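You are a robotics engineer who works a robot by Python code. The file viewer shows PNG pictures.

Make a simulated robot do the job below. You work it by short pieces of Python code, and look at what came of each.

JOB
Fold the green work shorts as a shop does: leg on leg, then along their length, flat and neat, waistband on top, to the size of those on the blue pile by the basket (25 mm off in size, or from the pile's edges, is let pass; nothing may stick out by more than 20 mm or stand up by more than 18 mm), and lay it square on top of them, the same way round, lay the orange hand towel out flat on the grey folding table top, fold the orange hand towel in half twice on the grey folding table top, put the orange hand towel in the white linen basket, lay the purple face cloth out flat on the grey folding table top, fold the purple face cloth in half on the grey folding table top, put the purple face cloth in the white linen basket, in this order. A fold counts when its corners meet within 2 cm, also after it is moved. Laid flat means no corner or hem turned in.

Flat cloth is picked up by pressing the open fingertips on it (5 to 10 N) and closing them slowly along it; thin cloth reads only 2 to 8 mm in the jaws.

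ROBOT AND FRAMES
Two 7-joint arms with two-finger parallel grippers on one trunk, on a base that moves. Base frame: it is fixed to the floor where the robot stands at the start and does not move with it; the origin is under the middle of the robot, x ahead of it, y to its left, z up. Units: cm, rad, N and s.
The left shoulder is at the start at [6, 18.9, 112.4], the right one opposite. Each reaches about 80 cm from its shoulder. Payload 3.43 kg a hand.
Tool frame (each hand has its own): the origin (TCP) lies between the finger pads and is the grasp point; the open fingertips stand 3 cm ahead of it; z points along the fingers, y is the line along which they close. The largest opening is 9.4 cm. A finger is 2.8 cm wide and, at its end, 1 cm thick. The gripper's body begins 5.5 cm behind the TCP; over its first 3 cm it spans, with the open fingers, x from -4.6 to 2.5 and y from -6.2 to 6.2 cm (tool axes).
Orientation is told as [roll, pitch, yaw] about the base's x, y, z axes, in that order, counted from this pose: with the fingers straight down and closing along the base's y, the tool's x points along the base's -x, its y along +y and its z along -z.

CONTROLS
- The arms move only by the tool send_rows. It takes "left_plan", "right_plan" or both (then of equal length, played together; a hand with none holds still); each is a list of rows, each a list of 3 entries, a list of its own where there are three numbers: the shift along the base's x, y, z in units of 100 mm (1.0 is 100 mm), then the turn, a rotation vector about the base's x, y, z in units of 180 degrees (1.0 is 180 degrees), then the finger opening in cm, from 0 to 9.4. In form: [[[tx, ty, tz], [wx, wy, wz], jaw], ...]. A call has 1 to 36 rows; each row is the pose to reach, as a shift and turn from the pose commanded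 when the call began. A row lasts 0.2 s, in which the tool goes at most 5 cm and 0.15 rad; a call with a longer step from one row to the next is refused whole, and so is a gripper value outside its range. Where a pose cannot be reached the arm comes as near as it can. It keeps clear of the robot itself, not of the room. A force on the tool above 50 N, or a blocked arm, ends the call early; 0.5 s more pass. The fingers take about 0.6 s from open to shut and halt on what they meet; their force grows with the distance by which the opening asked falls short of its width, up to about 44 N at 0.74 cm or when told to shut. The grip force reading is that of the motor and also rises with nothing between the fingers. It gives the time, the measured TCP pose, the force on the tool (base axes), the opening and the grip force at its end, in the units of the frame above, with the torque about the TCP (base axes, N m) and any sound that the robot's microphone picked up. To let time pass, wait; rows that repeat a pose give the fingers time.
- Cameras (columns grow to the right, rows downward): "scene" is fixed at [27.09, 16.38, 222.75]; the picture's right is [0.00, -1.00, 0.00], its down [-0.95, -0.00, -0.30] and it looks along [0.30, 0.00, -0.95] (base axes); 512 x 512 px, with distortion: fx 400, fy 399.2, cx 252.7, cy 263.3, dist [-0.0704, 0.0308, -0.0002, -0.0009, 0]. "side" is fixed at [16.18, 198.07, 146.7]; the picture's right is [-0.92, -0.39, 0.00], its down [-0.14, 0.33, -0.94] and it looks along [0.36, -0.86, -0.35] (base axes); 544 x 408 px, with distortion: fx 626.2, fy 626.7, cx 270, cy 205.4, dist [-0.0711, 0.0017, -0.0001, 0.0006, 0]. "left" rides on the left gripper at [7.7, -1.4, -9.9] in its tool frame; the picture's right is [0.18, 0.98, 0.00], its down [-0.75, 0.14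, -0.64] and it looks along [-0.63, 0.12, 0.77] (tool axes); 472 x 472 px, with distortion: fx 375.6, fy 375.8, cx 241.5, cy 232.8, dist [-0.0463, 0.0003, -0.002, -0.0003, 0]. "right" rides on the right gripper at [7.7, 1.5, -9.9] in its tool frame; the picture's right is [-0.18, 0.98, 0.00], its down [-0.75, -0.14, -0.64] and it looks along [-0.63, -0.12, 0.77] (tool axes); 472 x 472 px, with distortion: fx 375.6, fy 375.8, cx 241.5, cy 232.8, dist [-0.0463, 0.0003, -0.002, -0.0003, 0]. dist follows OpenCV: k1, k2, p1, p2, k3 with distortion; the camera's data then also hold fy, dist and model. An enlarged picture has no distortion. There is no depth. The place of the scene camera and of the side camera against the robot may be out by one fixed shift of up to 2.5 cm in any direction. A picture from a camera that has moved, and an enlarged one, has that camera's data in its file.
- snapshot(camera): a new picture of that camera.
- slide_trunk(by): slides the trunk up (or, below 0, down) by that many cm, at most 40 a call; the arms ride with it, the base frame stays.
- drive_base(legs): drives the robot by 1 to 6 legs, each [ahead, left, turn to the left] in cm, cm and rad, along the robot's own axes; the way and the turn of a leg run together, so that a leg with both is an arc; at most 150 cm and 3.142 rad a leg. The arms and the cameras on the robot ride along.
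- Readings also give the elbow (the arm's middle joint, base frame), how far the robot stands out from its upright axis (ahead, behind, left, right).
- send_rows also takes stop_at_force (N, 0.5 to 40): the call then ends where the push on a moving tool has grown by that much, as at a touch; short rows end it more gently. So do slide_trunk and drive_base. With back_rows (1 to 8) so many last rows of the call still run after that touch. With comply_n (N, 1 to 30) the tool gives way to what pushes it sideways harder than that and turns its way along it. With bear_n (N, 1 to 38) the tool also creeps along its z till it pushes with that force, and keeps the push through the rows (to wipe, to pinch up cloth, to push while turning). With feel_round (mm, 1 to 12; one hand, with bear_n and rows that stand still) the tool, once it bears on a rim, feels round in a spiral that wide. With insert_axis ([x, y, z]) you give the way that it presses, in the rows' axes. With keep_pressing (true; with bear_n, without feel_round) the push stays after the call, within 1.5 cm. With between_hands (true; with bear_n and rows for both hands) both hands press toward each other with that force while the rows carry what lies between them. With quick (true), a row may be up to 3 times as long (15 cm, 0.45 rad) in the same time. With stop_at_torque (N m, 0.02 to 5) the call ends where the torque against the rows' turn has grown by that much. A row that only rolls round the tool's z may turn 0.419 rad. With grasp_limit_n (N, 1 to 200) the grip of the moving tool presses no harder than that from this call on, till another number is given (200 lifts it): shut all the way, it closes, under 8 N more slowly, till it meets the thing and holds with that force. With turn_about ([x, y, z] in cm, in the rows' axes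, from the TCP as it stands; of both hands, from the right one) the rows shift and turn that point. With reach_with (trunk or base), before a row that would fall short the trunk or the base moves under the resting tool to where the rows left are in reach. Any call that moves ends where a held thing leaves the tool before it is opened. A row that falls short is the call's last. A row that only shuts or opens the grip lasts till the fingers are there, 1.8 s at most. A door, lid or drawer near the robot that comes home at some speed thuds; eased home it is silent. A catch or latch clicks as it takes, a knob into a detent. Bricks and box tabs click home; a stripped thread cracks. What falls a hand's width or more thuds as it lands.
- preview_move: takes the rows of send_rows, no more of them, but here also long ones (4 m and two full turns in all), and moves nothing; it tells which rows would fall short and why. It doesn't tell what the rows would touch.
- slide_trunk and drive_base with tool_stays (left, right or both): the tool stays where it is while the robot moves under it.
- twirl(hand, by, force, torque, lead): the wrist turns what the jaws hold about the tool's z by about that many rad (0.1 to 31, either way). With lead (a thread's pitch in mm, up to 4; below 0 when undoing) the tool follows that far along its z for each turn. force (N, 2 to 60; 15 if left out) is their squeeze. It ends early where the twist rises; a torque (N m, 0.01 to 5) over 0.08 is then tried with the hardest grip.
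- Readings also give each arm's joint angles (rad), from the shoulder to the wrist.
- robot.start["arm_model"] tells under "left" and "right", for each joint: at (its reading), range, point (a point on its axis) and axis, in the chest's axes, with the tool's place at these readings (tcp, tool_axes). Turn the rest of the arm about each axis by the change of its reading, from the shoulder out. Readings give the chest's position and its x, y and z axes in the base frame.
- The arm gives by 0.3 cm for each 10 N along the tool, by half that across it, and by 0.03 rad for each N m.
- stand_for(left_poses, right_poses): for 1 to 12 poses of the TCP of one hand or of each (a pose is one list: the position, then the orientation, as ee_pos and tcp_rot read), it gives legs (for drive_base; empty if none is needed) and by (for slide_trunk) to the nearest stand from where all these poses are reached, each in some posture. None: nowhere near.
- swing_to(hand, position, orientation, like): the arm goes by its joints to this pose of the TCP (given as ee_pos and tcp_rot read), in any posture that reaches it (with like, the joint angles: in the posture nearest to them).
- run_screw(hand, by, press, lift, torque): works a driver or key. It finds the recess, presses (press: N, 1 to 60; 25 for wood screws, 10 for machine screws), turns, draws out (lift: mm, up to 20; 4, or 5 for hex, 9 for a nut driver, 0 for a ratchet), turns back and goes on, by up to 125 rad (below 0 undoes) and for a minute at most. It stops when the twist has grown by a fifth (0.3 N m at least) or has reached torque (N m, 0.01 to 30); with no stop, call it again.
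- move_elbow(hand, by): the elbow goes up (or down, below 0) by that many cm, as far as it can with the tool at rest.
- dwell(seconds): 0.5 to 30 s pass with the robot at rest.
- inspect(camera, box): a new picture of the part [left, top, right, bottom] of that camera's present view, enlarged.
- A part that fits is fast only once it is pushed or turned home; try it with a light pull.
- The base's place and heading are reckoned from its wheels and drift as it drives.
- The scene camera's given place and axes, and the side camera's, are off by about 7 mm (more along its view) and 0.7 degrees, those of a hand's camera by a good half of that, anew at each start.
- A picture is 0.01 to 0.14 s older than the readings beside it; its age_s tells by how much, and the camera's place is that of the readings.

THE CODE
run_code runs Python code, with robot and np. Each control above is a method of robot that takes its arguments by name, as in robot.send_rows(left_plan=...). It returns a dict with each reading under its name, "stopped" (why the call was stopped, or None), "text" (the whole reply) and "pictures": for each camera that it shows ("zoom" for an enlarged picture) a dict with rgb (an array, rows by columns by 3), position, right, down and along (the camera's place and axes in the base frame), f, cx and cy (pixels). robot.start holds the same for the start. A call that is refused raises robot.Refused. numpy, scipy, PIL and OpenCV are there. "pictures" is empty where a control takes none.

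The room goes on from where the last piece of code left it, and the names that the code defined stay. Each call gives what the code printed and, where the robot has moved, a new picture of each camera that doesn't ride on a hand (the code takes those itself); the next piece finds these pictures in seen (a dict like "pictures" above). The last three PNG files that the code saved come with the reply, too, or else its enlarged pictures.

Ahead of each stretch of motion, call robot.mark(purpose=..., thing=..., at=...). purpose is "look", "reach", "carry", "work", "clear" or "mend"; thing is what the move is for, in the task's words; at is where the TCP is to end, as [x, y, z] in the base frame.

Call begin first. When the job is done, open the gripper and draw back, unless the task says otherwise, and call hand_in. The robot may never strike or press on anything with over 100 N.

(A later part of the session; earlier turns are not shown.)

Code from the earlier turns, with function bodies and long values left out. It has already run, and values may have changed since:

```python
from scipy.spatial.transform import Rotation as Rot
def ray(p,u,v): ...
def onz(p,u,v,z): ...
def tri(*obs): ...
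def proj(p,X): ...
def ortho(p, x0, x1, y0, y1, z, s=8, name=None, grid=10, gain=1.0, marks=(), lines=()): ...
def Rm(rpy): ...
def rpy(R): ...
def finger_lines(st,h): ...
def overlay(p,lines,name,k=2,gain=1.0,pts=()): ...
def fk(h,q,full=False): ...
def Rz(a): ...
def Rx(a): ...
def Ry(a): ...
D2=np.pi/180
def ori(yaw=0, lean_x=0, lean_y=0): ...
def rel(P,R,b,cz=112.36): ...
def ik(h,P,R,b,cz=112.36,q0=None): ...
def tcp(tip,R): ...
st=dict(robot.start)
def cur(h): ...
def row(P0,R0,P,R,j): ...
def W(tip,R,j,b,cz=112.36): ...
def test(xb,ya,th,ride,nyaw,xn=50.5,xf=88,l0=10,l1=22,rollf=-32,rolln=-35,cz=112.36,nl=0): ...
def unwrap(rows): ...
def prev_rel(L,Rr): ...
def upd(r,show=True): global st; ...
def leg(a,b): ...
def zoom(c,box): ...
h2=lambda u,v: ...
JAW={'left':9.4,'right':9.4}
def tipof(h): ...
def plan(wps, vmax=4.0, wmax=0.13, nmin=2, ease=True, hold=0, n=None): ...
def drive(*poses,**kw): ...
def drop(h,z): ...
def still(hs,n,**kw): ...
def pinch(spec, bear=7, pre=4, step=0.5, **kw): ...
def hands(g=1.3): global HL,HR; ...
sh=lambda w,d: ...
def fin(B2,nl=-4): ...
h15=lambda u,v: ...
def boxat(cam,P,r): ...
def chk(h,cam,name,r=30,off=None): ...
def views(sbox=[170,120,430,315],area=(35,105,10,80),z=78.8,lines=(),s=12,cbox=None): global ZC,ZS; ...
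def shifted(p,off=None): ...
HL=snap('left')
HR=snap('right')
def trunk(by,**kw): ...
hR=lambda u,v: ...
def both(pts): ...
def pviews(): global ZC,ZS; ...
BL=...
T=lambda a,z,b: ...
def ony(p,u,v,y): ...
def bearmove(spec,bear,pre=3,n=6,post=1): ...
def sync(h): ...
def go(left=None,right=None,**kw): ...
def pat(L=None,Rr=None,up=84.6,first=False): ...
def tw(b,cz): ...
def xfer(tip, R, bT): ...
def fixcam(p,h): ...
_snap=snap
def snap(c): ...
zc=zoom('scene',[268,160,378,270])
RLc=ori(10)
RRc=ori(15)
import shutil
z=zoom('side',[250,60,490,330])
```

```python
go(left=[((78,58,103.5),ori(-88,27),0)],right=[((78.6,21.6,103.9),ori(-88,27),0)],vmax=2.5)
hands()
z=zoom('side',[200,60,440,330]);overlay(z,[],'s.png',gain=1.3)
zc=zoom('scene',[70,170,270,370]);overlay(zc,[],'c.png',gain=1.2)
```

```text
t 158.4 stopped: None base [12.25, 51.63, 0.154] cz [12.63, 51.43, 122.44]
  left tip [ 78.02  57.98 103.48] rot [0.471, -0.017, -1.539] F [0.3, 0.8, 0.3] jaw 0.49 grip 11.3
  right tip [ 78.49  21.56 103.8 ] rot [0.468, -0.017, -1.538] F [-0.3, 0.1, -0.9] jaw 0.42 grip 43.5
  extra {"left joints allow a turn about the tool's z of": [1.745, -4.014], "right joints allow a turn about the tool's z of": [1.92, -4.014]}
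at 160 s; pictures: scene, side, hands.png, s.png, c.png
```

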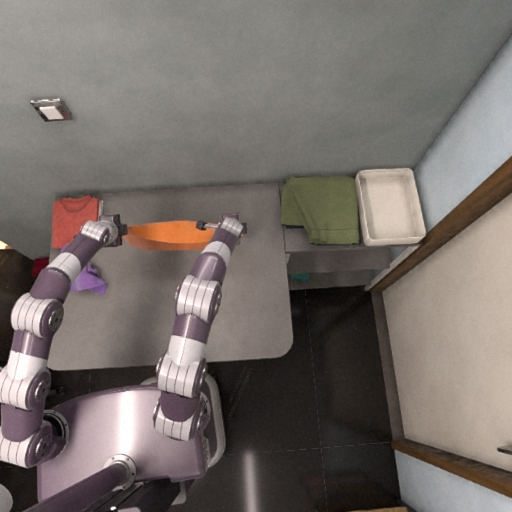

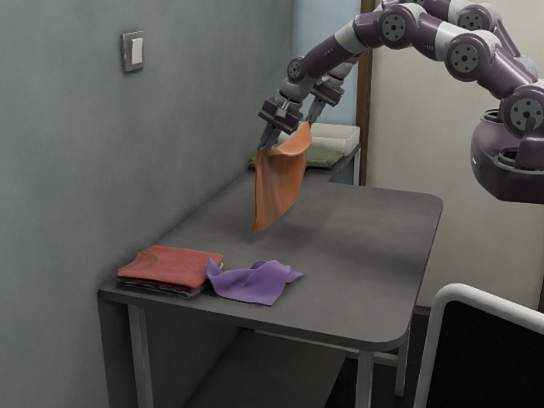

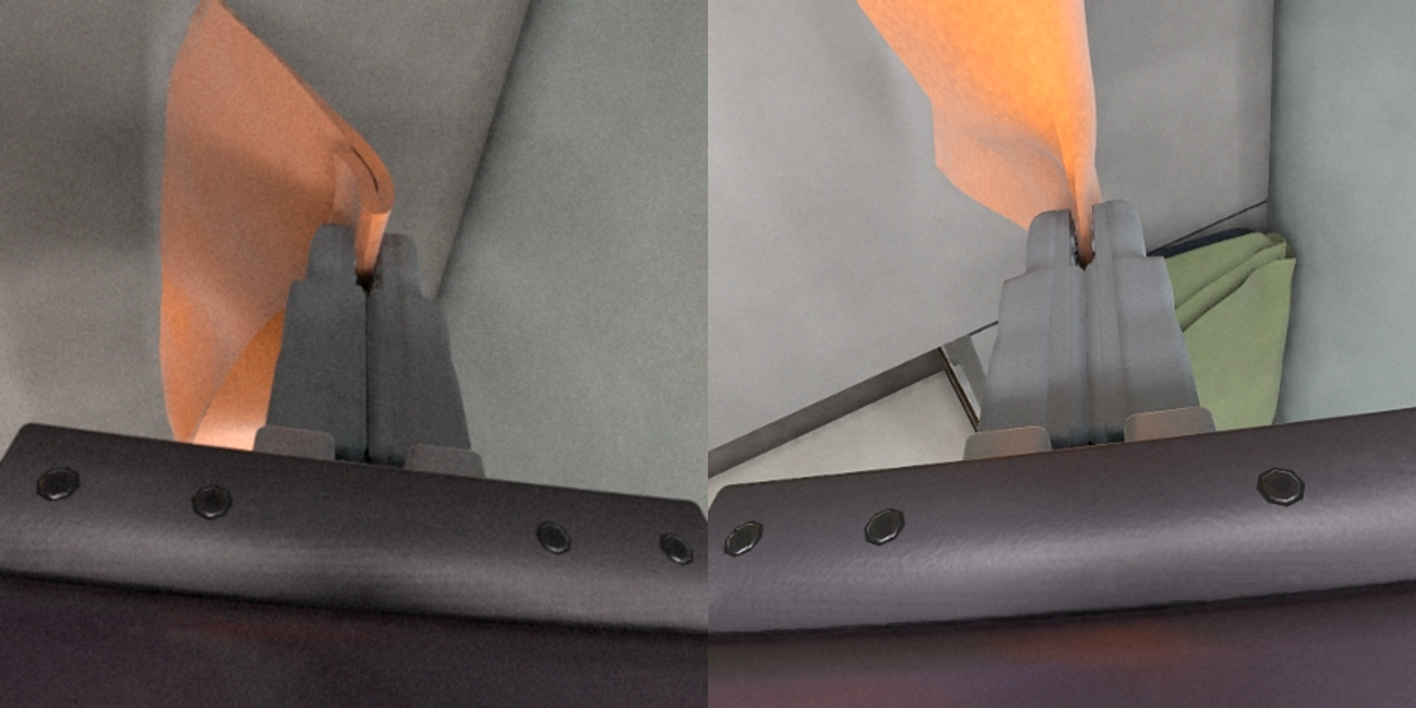

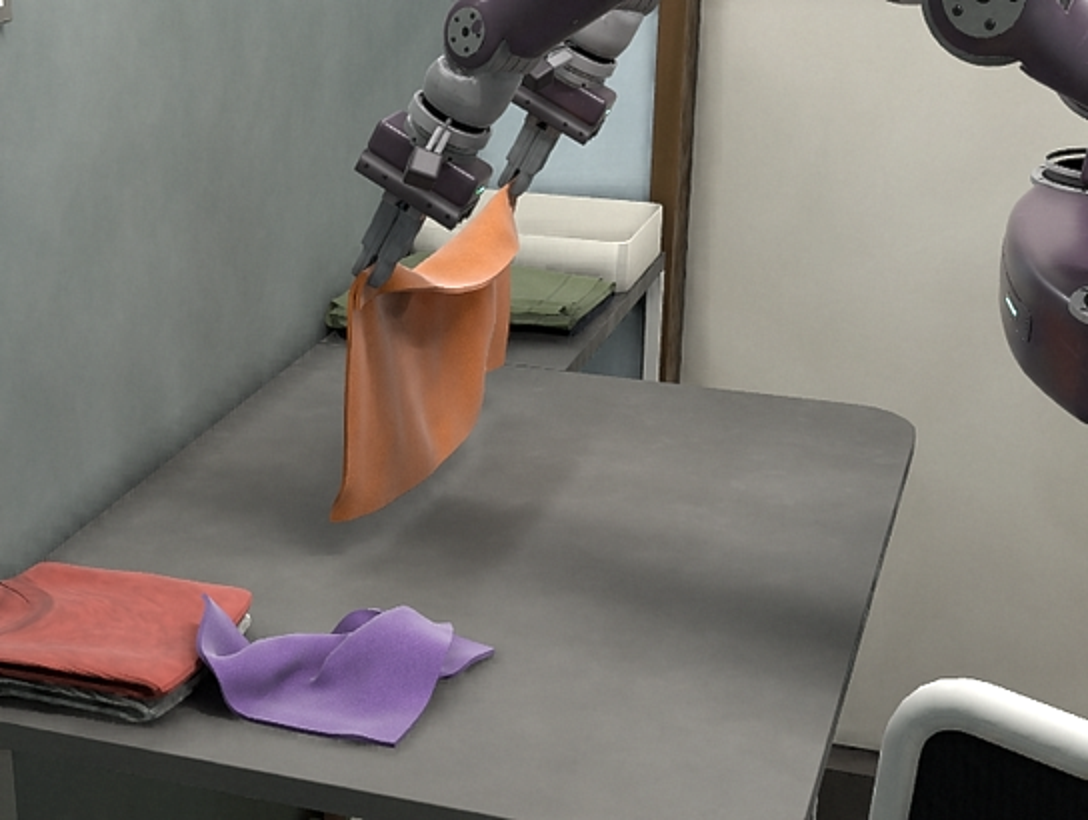

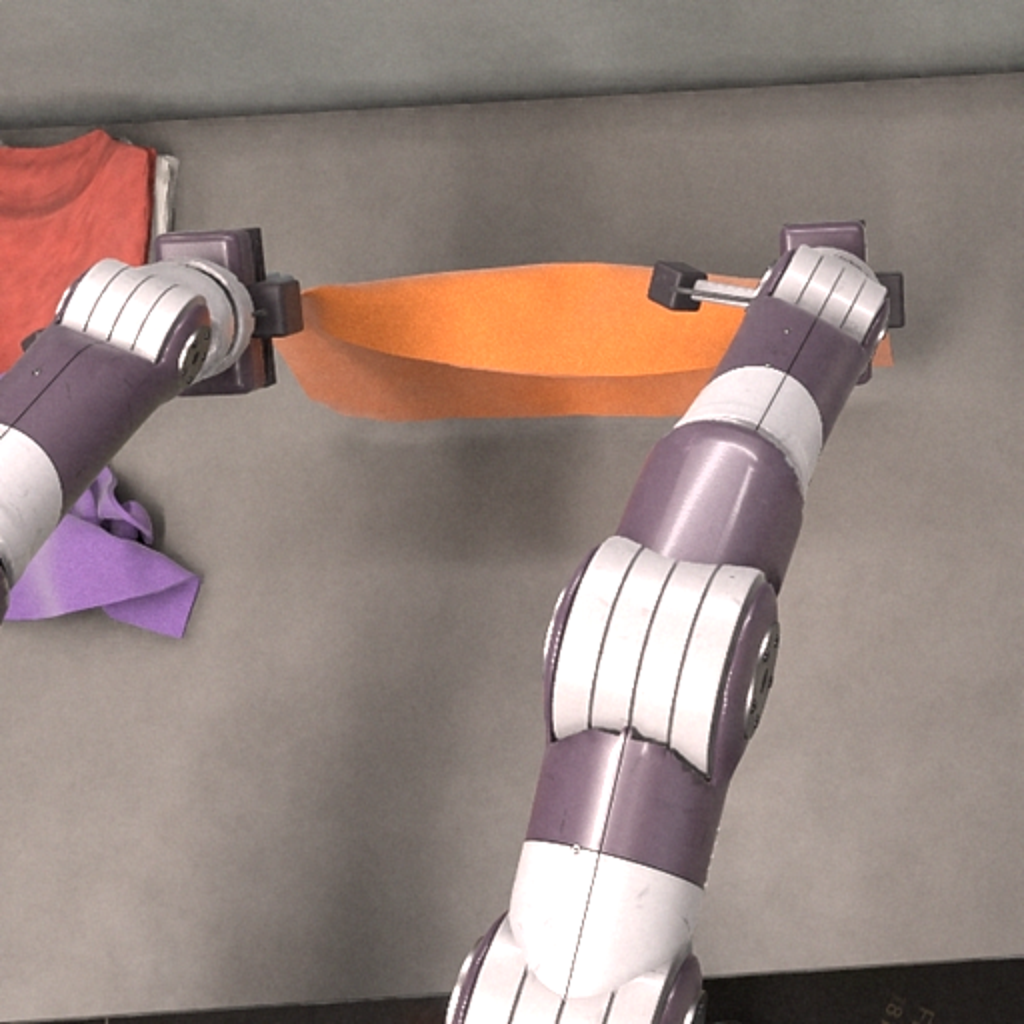

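```python
go(left=[((78,60.5,103.3),ori(-88,27),0)],right=[((78.6,19.1,103.7),ori(-88,27),0)],vmax=0.35,ease=False,stop_at_force=2)
hands()
z=zoom('side',[200,60,440,330]);overlay(z,[],'s.png',gain=1.3)
print(np.linalg.norm(tipof('left')-tipof('right')))
```

```text
t 165.0 stopped: stopped in row 6 (left hand): the force on the tool changed by as much as was asked; the commanded pose now lies on the row's line, as far along as the tool got base [12.25, 51.63, 0.154] cz [12.63, 51.45, 122.44]
  left tip [ 78.    59.34 103.32] rot [0.473, -0.019, -1.541] F [0.5, -1.0, 0.5] jaw 0.49 grip 11.6
  right tip [ 78.5   20.16 103.69] rot [0.471, -0.016, -1.536] F [-0.6, 1.5, -0.8] jaw 0.42 grip 44.0
  extra {"left joints allow a turn about the tool's z of": [1.745, -4.189], "right joints allow a turn about the tool's z of": [1.92, -4.014], 'stopped in row 6 (left hand)': "the force on the tool changed by as much as was asked; the commanded pose now lies on the row's line, as far along as the tool got"}
39.1803531070818
at 166 s; pictures: scene, side, hands.png, s.png
```

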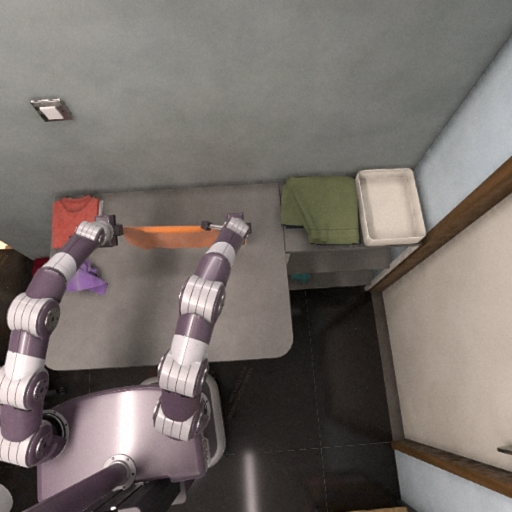

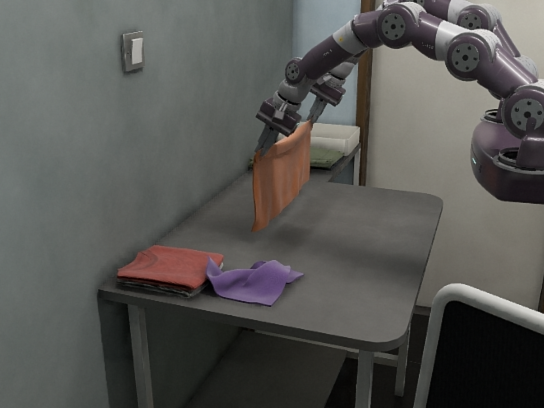

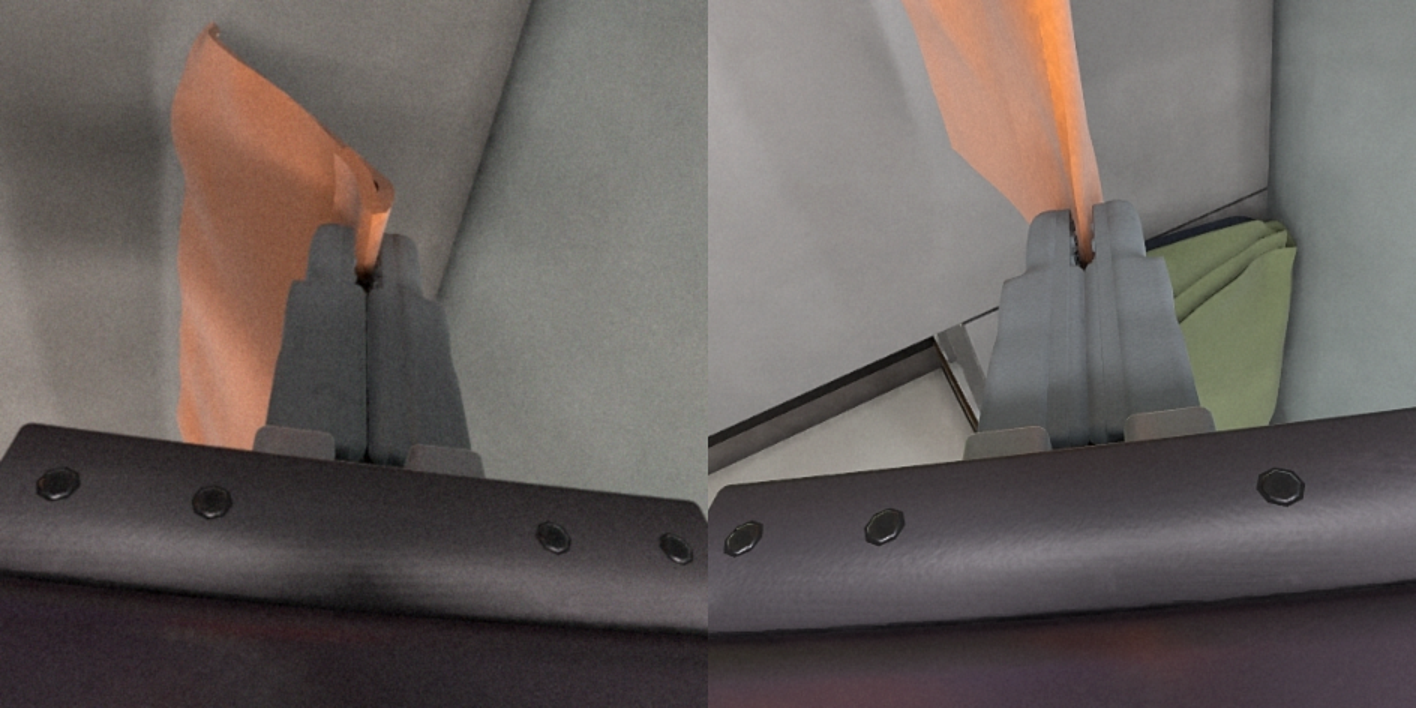

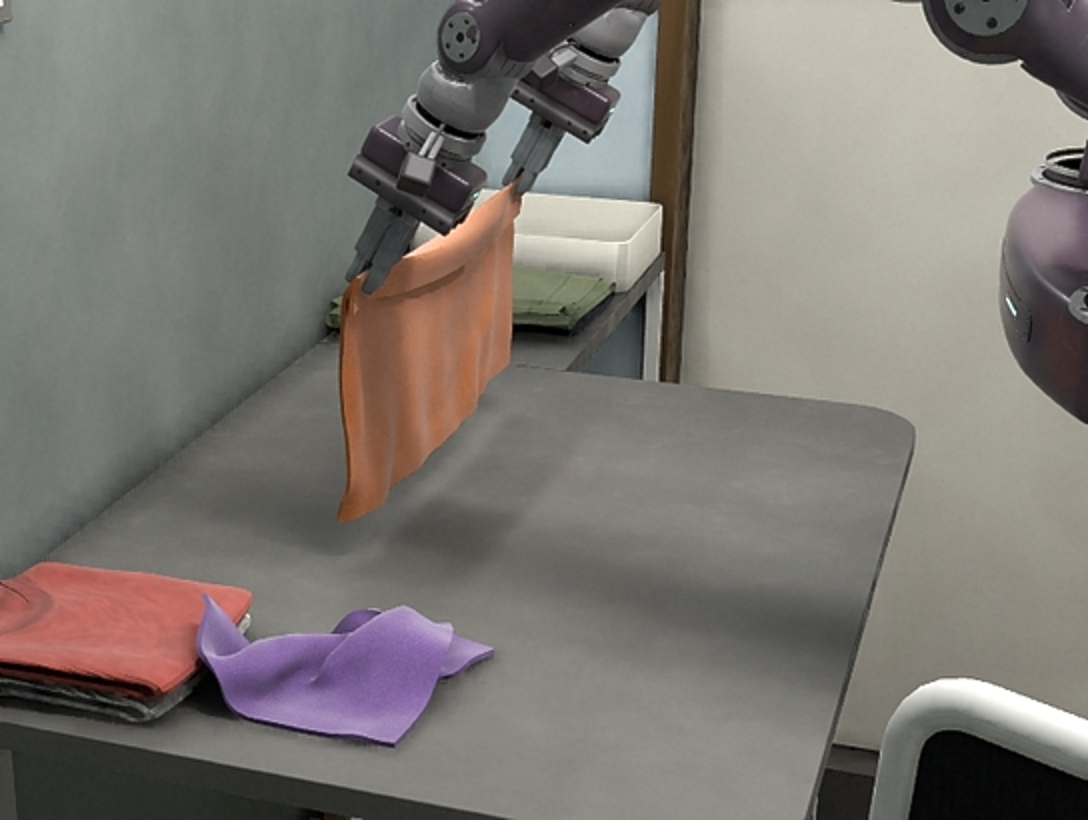

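```python
def two(pts,yl=59.2,yr=20.3,dx=0.55):
    return dict(left=[((x,yl,z),ori(-89,l),j) for x,z,l,j in pts],right=[((x+dx,yr,z+0.45),ori(-89,l),j) for x,z,l,j in pts])
go(**two([(73.5,98,27,0),(64,90.3,27,0),(54,82.3,25,0)]),vmax=2.2)
hands();views(sbox=[200,130,440,310],area=(38,85,8,72),z=78.6,s=13)
```

```text
t 169.9 stopped: None base [12.25, 51.63, 0.154] cz [12.46, 51.43, 122.36]
  left tip [54.07 59.26 82.42] rot [0.436, -0.005, -1.552] F [0.3, 0.0, 0.4] jaw 0.49 grip 11.1
  right tip [54.5  20.36 82.77] rot [0.44, -0.011, -1.557] F [-0.3, 0.6, -0.8] jaw 0.42 grip 44.0
  extra {"left joints allow a turn about the tool's z of": [4.538, -2.443], "right joints allow a turn about the tool's z of": [4.712, -1.745]}
at 170 s; pictures: scene, side, hands.png, s.png, t.png
```

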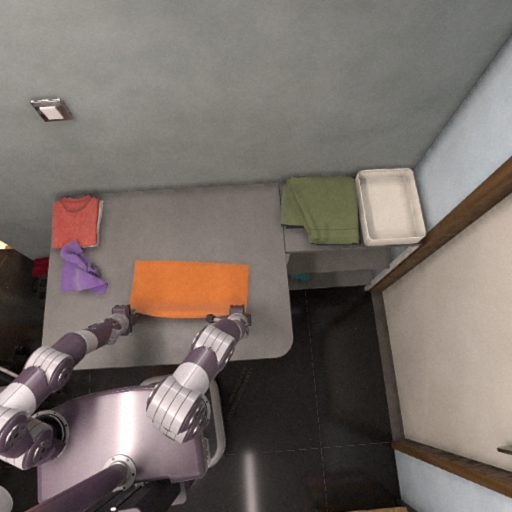

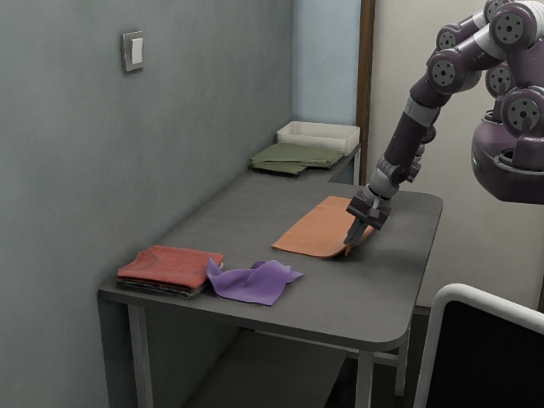

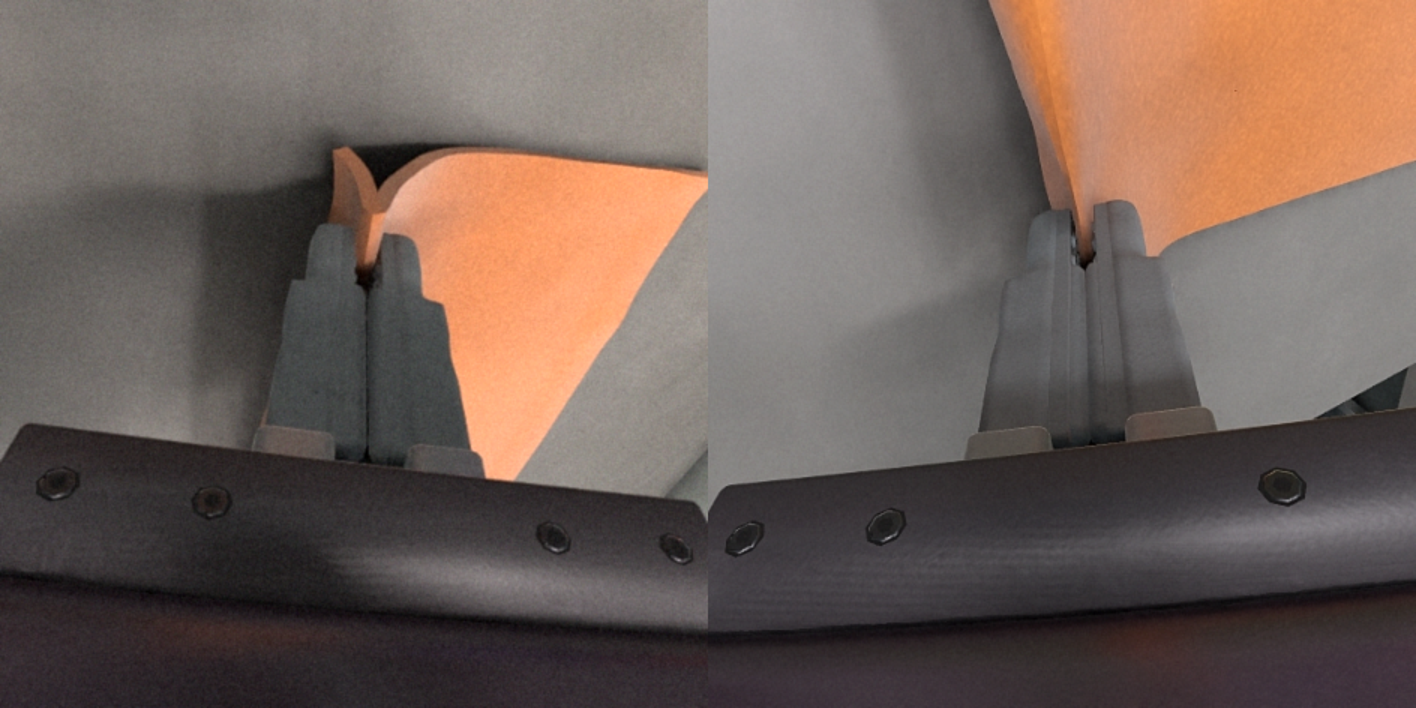

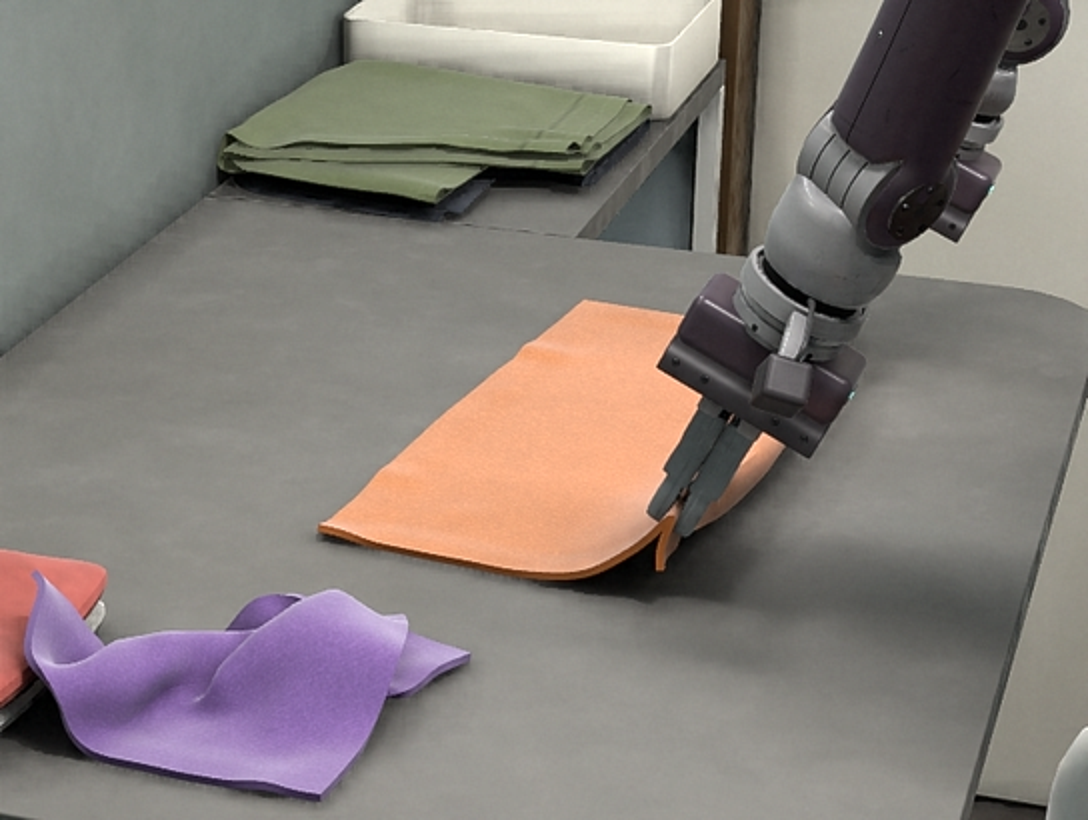

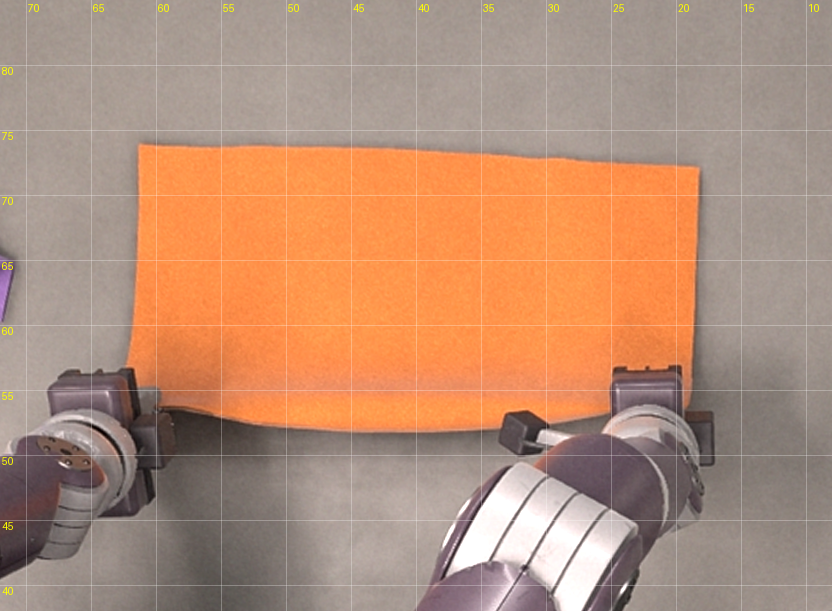

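```python
go(**two([(52.6,81.6,-12,0),(52.3,79.9,-10,0),(52.3,78.65,0,0)]),vmax=1.5)
hands();shutil.copy('hands.png','h0.png')
def spread(spec,w,bear=3,pre=3,n=6):
    pl={}
    for h,d in spec.items():
        d=np.array(d,float)
        rows=[[[0,0,0],[0,0,0],0.0]]*pre+[[list(map(float,d*(i/n)/10)),[0,0,0],float(0.6+(w-0.6)*i/n)] for i in range(1,n+1)]
        pl[h+'_plan']=rows+[rows[-1]]
    r=robot.send_rows(**pl,bear_n=bear);upd(r)
    for h in spec: JAW[h]=w;sync(h)
    return r
spread({'left':(-1.8,0,0),'right':(-1.8,0,0)},4.2)
hands();z=zoom('side',[250,170,410,290]);overlay(z,[],'s.png',gain=1.3)
```

```text
PREVIEW 12 rows: right hand would fall short: row 5, 6, 7, 8, 9, 10 (row 5: joint 5 at its end (1 is at the shoulder); short by 0.2 cm and 0.087 rad; another posture of the arm reaches the last pose; with reach_with the robot looks for a place from which the rows are in reach)
Traceback (most recent call last):
  File "code72", line 2, in <module>
    go(**two([(52.6,81.6,-12,0),(52.3,79.9,-10,0),(52.3,78.65,0,0)]),vmax=1.5)
    ~~^^^^^^^^^^^^^^^^^^^^^^^^^^^^^^^^^^^^^^^^^^^^^^^^^^^^^^^^^^^^^^^^^^^^^^^^
  File "code58", line 7, in go
    r=_go(left=left,right=right,**kw)
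  File "code17", line 49, in go
    raise RuntimeError('not in reach')
RuntimeError: not in reach
at 170 s; pictures: scene, side
```

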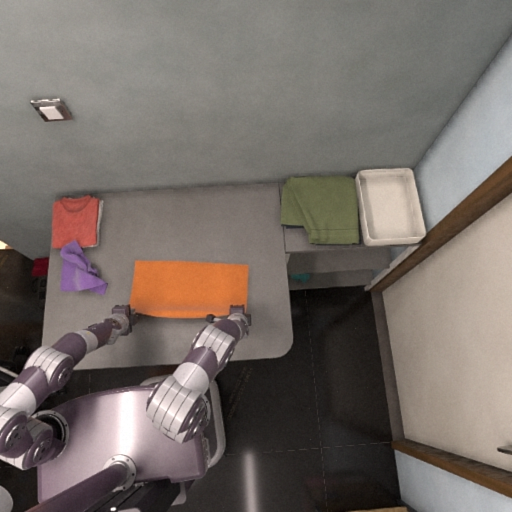

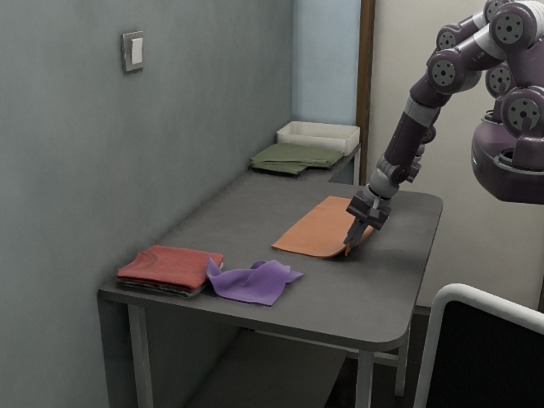

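```python
print(st['left_joint angles'],st['right_joint angles'])
def path2(lys,l_end=-12):
    d=two([(53.8,82.3,20,0),(53.2,82,5,0),(52.6,81.6,l_end,0),(52.3,79.9,l_end*.8,0),(52.3,78.65,0,0)])
    d['right']=[(w[0],ori(-89,l,ly),0) for w,l,ly in zip(d['right'],(20,5,l_end,l_end*.8,0),lys)]
    return d
for lys in[(-10,-12,-6,-3,0),(-14,-16,-8,-3,0),(8,8,6,3,0),(0,0,0,0,0)]:
    print(lys,end=' ');go(**path2(lys),vmax=1.5,dry=True)
```

```text
[-0.546, 0.318, 1.682, 0.768, -1.777, 0.168, 0.586] [0.674, 0.215, 1.667, 1.038, 2.239, 0.269, -1.18]
(-10, -12, -6, -3, 0) PREVIEW 11 rows: left hand would fall short: row 5 (row 5: the arm can't take that pose from this posture; short by 0.1 cm and 0.087 rad; another posture of the arm reaches the last pose; with reach_with the robot looks for a place from which the rows are in reach)
right hand would fall short: row 3, 4, 5 (row 3: joint 3, 5 at its end (1 is at the shoulder); short by 0.4 cm and 0.105 rad; another posture of the arm reaches the last pose; with reach_with the robot looks for a place from which the rows are in reach)
(-14, -16, -8, -3, 0) PREVIEW 11 rows: right hand would fall short: row 2, 3, 4, 5, 6 (row 2: joint 3, 5 at its end (1 is at the shoulder); short by 0.3 cm and 0.052 rad; another posture of the arm reaches the last pose; with reach_with the robot looks for a place from which the rows are in reach)
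(8, 8, 6, 3, 0) PREVIEW 10 rows: every row is in reach
(0, 0, 0, 0, 0) PREVIEW 10 rows: right hand would fall short: row 5 (row 5: the arm can't take that pose from this posture; short by 0.2 cm and 0.122 rad; another posture of the arm reaches the last pose; with reach_with the robot looks for a place from which the rows are in reach)
at 170 s; pictures: scene, side
```

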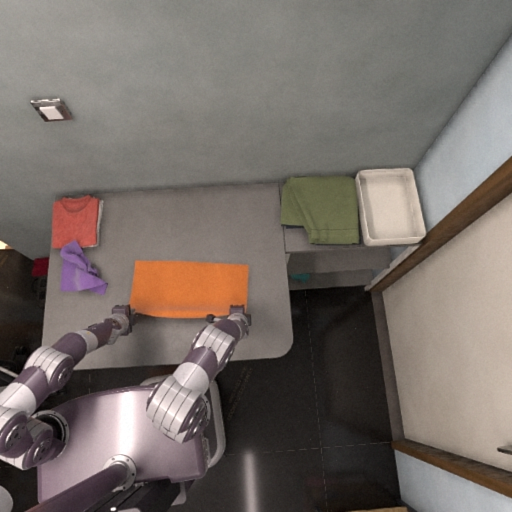

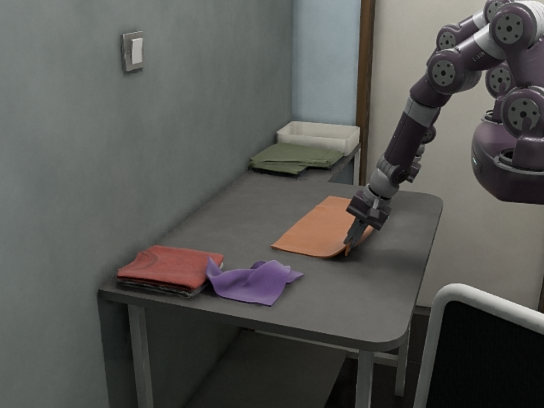

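```python
go(**path2((9,10,7,3,0)),vmax=1.5,wmax=0.1)
print(st['left_joint angles'],st['right_joint angles'])
hands();shutil.copy('hands.png','h0.png')
def spread(spec,w,bear=3,pre=3,n=6):
    pl={}
    for h,d in spec.items():
        d=np.array(d,float)
        rows=[[[0,0,0],[0,0,0],0.0]]*pre+[[list(map(float,d*(i/n)/10)),[0,0,0],float(0.6+(w-0.6)*i/n)] for i in range(1,n+1)]
        pl[h+'_plan']=rows+[rows[-1]]
    r=robot.send_rows(**pl,bear_n=bear);upd(r)
    for h in spec: JAW[h]=w;sync(h)
    return r
spread({'left':(-1.8,0,0),'right':(-1.8,0,0)},4.2)
hands();z=zoom('side',[250,170,410,290]);overlay(z,[],'s.png',gain=1.3)
```

```text
t 174.9 stopped: None base [12.25, 51.63, 0.154] cz [12.54, 51.41, 122.46]
  left tip [52.3  59.26 78.72] rot [-0.002, 0.007, -1.551] F [0.5, 0.0, 0.0] jaw 0.49 grip 10.5
  right tip [52.8  20.33 79.09] rot [-0.002, -0.002, -1.548] F [-0.1, 0.1, 0.1] jaw 0.42 grip 43.5
  extra {"left joints allow a turn about the tool's z of": [1.745, -4.189], "right joints allow a turn about the tool's z of": [1.745, -6.283]}
[-0.468, 1.463, -0.382, 1.918, -0.04, 0.145, -1.197] [0.555, 1.103, 0.246, 1.78, -0.278, 0.009, 1.426]
t 177.4 stopped: None base [12.25, 51.63, 0.154] cz [12.52, 51.41, 122.46]
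  left tip [50.55 59.28 78.36] rot [0.0, 0.003, -1.551] F [0.8, 0.7, 2.1] jaw 4.21 grip 0.0
  right tip [51.01 20.3  78.97] rot [-0.002, -0.004, -1.548] F [-0.3, 0.1, 0.0] jaw 4.21 grip 0.1
  extra {"left joints allow a turn about the tool's z of": [1.92, -4.363], "right joints allow a turn about the tool's z of": [1.745, -6.283]}
at 177 s; pictures: scene, side, h0.png, hands.png, s.png
```

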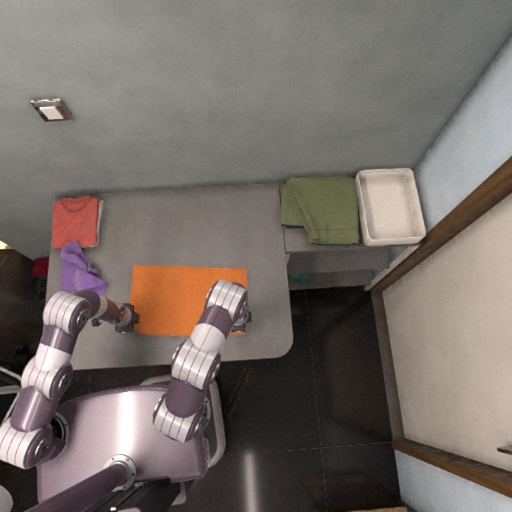

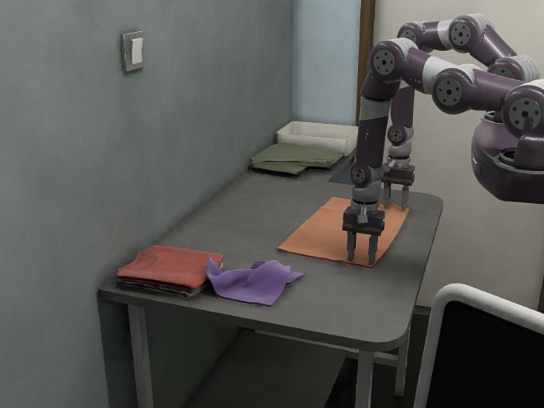

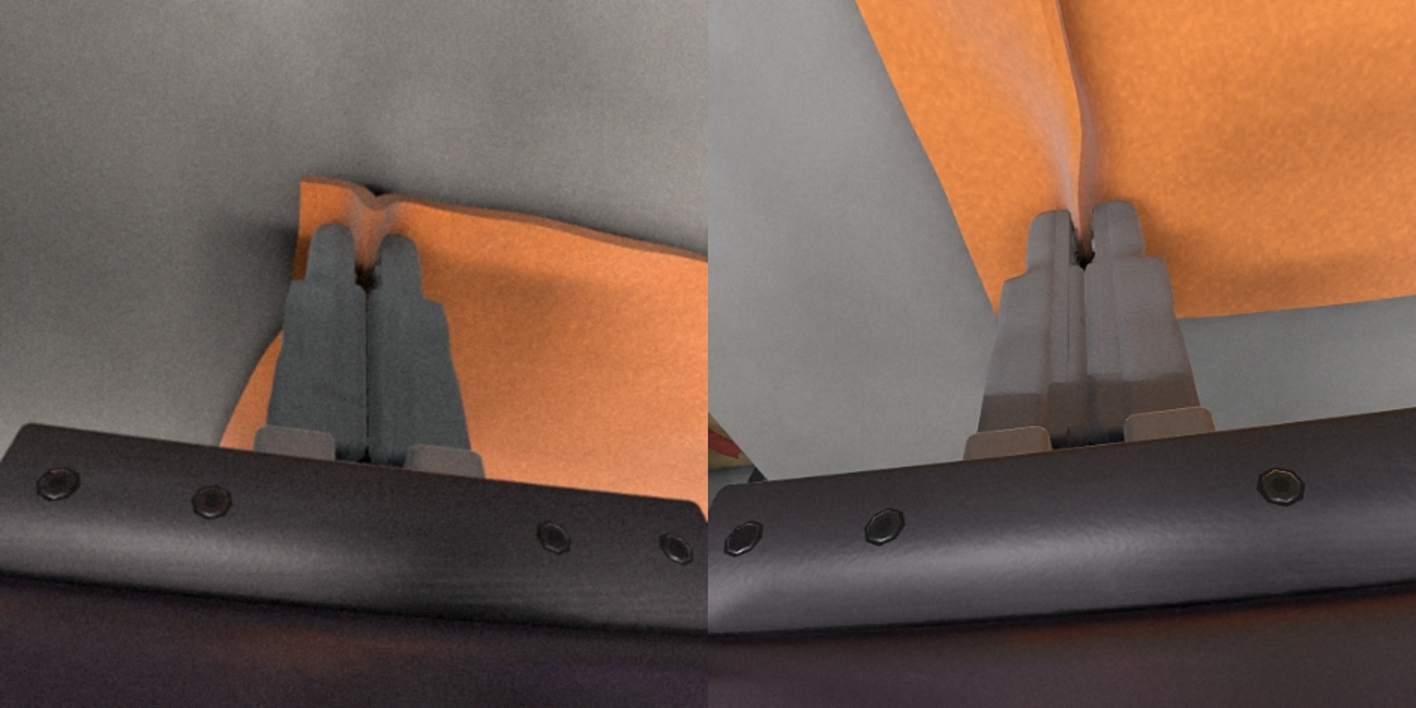

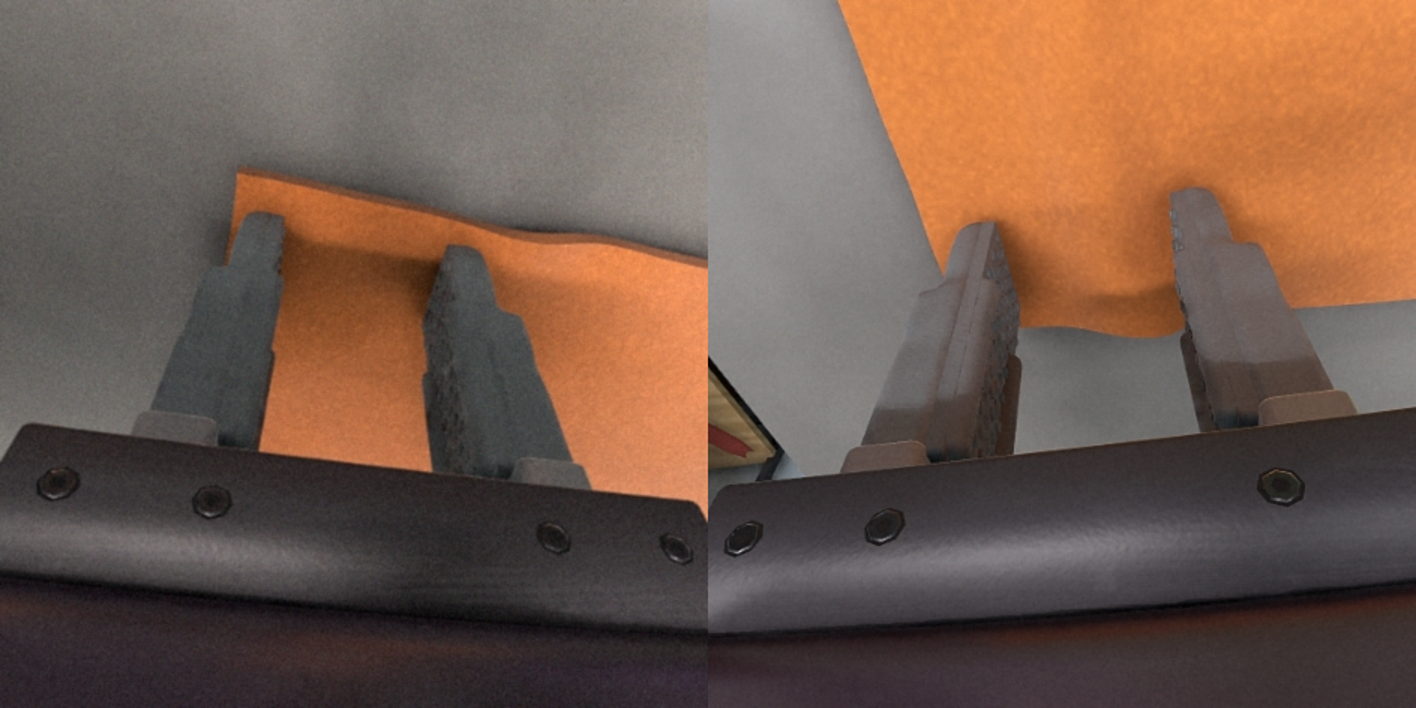

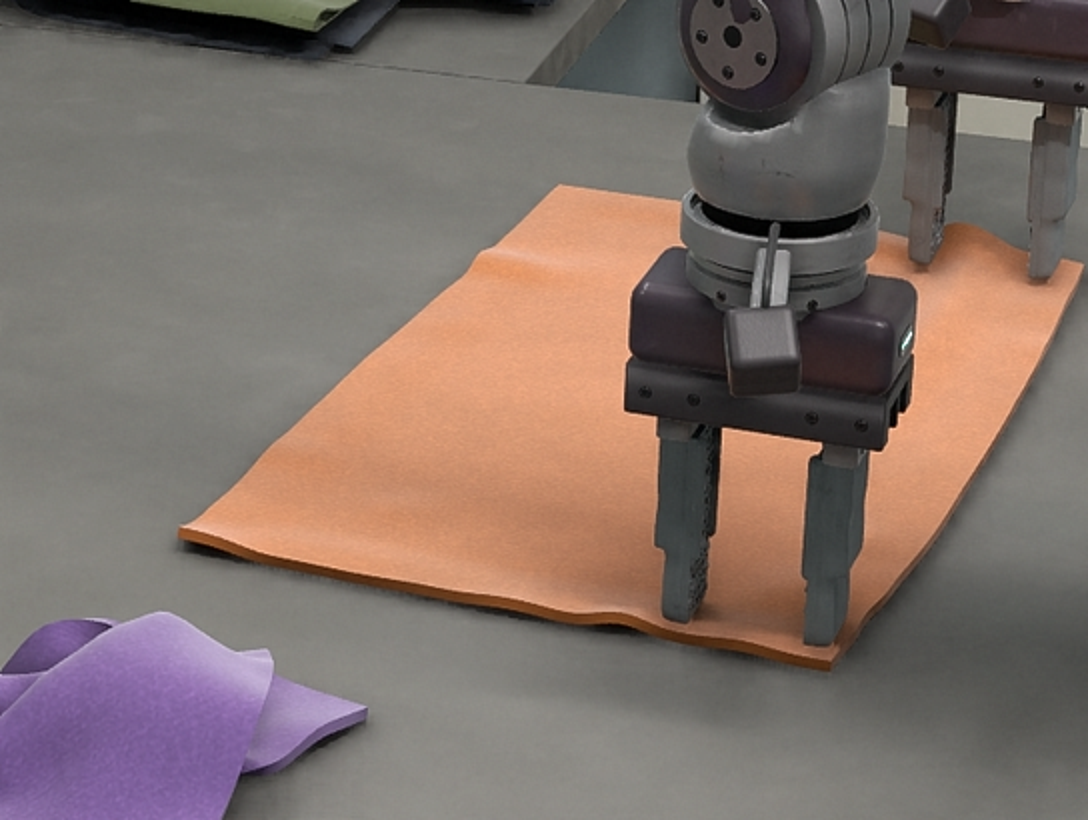

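```python
def f1(b,cz,sgn=-1,y0=39.3,ys=50,lean=22,xn=50.2,xf=69.6):
    b=(b[0],b[1],b[2]*D2);ye=ys+sgn*25
    def arm(x,lx):
        return [W((x,y0,88),ori(-1),5,b,cz),W((x,y0,78.5),ori(-1),5,b,cz),W((x,y0,92),ori(-1,lx*.5),0,b,cz),W((x,ys,101),ori(-1,lx,0),0,b,cz),W((x,(ys+ye)/2,90),ori(-1,lx*.5,-sgn*lean*.7),0,b,cz),W((x,ye,80),ori(-1,0,-sgn*lean),0,b,cz),W((x,ye+sgn*4,86),ori(-1,0,-sgn*lean),3,b,cz)]
    return prev_rel(arm(xn,0),arm(xf,0))
b=st['robot x, y, heading']
for a in[((b[0],b[1],8.8),122.4,-1,39.3,50),((b[0],b[1],8.8),122.4,-1,39.3,55),((b[0],b[1],8.8),122.4,1,39.3,30),((20,48,5),122.4,-1,39.3,48),((20,48,5),122.4,-1,39.3,52)]:
    print(a,f1(*a))
```

```text
((12.25, 51.63, 8.8), 122.4, -1, 39.3, 50) left hand would fall short: row 5, 6, 7 (row 5: the arm would meet the other arm; short by 2.3 cm and 0.035 rad; no clear posture reaches the last pose from here; it does with the base 0.0 cm ahead and -20.0 to the left; with reach_with the robot looks for a place from which the rows are in reach)
((12.25, 51.63, 8.8), 122.4, -1, 39.3, 55) left hand would fall short: row 6, 7 (row 6: the arm would meet the other arm; short by 12.9 cm and 0.087 rad; no clear posture reaches the last pose from here; it does with the base 0.0 cm ahead and -20.0 to the left; with reach_with the robot looks for a place from which the rows are in reach)
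((12.25, 51.63, 8.8), 122.4, 1, 39.3, 30) left hand would fall short: row 4 (row 4: the arm would meet the other arm; short by 2.3 cm and 0.0 rad; another posture of the arm reaches the last pose; with reach_with the robot looks for a place from which the rows are in reach)
right hand would fall short: row 6, 7 (row 6: joint 6 at its end (1 is at the shoulder); short by 7.1 cm and 0.052 rad; no clear posture reaches the last pose from here; it does with the base 0.0 cm ahead and 10.0 to the left and the trunk moved by -15.0; it does with the tool turned by [0.524, -0.017, 0.0] rad about the base axes; with reach_with the robot looks for a place from which the rows are in reach)
((20, 48, 5), 122.4, -1, 39.3, 48) left hand would fall short: row 5, 6, 7 (row 5: the arm would meet the other arm; short by 0.4 cm and 0.0 rad; no clear posture reaches the last pose from here; it does with the base 0.0 cm ahead and -20.0 to the left; with reach_with the robot looks for a place from which the rows are in reach)
((20, 48, 5), 122.4, -1, 39.3, 52) left hand would fall short: row 6, 7 (row 6: the arm would meet the other arm; short by 10.8 cm and 0.087 rad; no clear posture reaches the last pose from here; it does with the base 0.0 cm ahead and -10.0 to the left; it does with the tool turned by [-0.524, -0.017, 0.0] rad about the base axes; with reach_with the robot looks for a place from which the rows are in reach)
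at 177 s; pictures: scene, side
```

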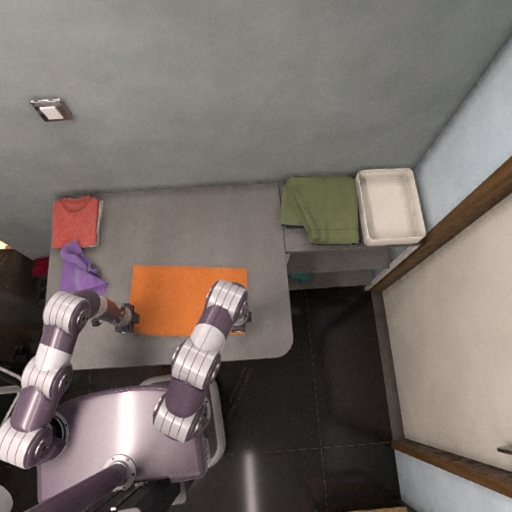

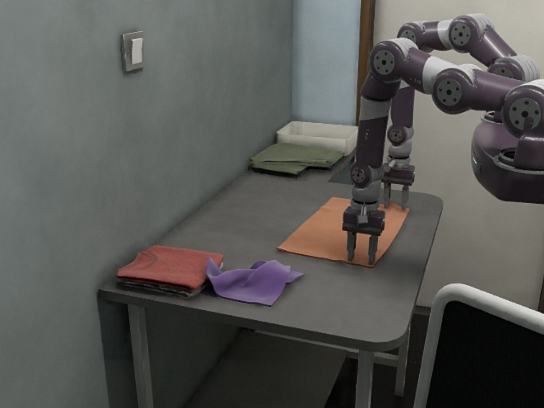

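```python
def pairpose(mid,z,phi,sep,lean,ly,ry,j,dz=0.45):
    # phi: heading from left to right hand; lean>0: fingers point to heading phi+90
    u=np.array([np.cos(phi*D2),np.sin(phi*D2),0]);m=np.array([mid[0],mid[1],z]);Lr=Rot.from_rotvec(u*lean*D2).as_matrix()
    return (m-u*sep/2,Lr@ori(phi+ly),j),(m+u*sep/2+[0,0,dz],Lr@ori(phi+ry),j)
def f12(b,cz,e=(56,36)):
    b=(b[0],b[1],b[2]*D2);n=np.array([.707,.707]);e=np.array(e,float)
    S=[pairpose((59.9,39.3),88,-1,19.4,0,0,0,5),pairpose((59.9,39.3),78.5,-1,19.4,0,0,0,5),pairpose((60.5,40),92,-5,19.4,0,0,0,0),pairpose(e+25*n,101,-45,19.4,15,0,0,0),pairpose(e+12*n,90,-45,19.4,15,0,0,0),pairpose(e,80,-45,19.4,12,0,0,0),pairpose(e-3*n,88,-45,19.4,10,0,0,3)]
    c=e+8.8*n;m=np.array([.707,-.707])
    S2=[pairpose(c,88,-135,15,0,0,180,6),pairpose(c,79,-135,15,0,0,180,6),pairpose(c+4*m,94,-135,15,0,0,180,0),pairpose(c-12*m,81,-135,15,10,0,180,0)]
    S+=S2
    return prev_rel([W(*s[0],b,cz) for s in S],[W(*s[1],b,cz) for s in S])
for b in[(12.25,51.6,8.8),(18,48,0),(19,45,0),(17,50,0)]:
    print(b,f12(b,122.4));print()
```

```text
(12.25, 51.6, 8.8) left hand would fall short: row 8, 9, 10, 11 (row 8: joint 6 at its end (1 is at the shoulder); short by 0.9 cm and 0.052 rad; another posture of the arm reaches the last pose; with reach_with the robot looks for a place from which the rows are in reach)

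(18, 48, 0) every row is in reach

(19, 45, 0) every row is in reach

(17, 50, 0) every row is in reach
at 177 s; pictures: scene, side
```

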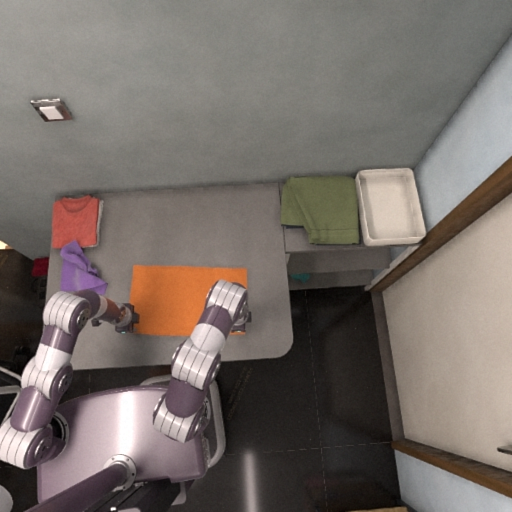

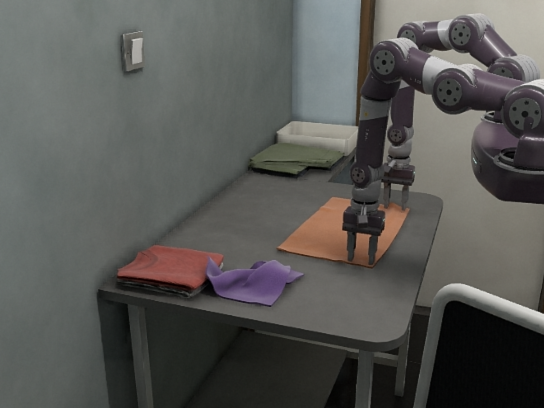

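```python
views(area=(35,105,10,98),s=10);hands()
```

```text
at 177 s; pictures: s.png, t.png, hands.png
```

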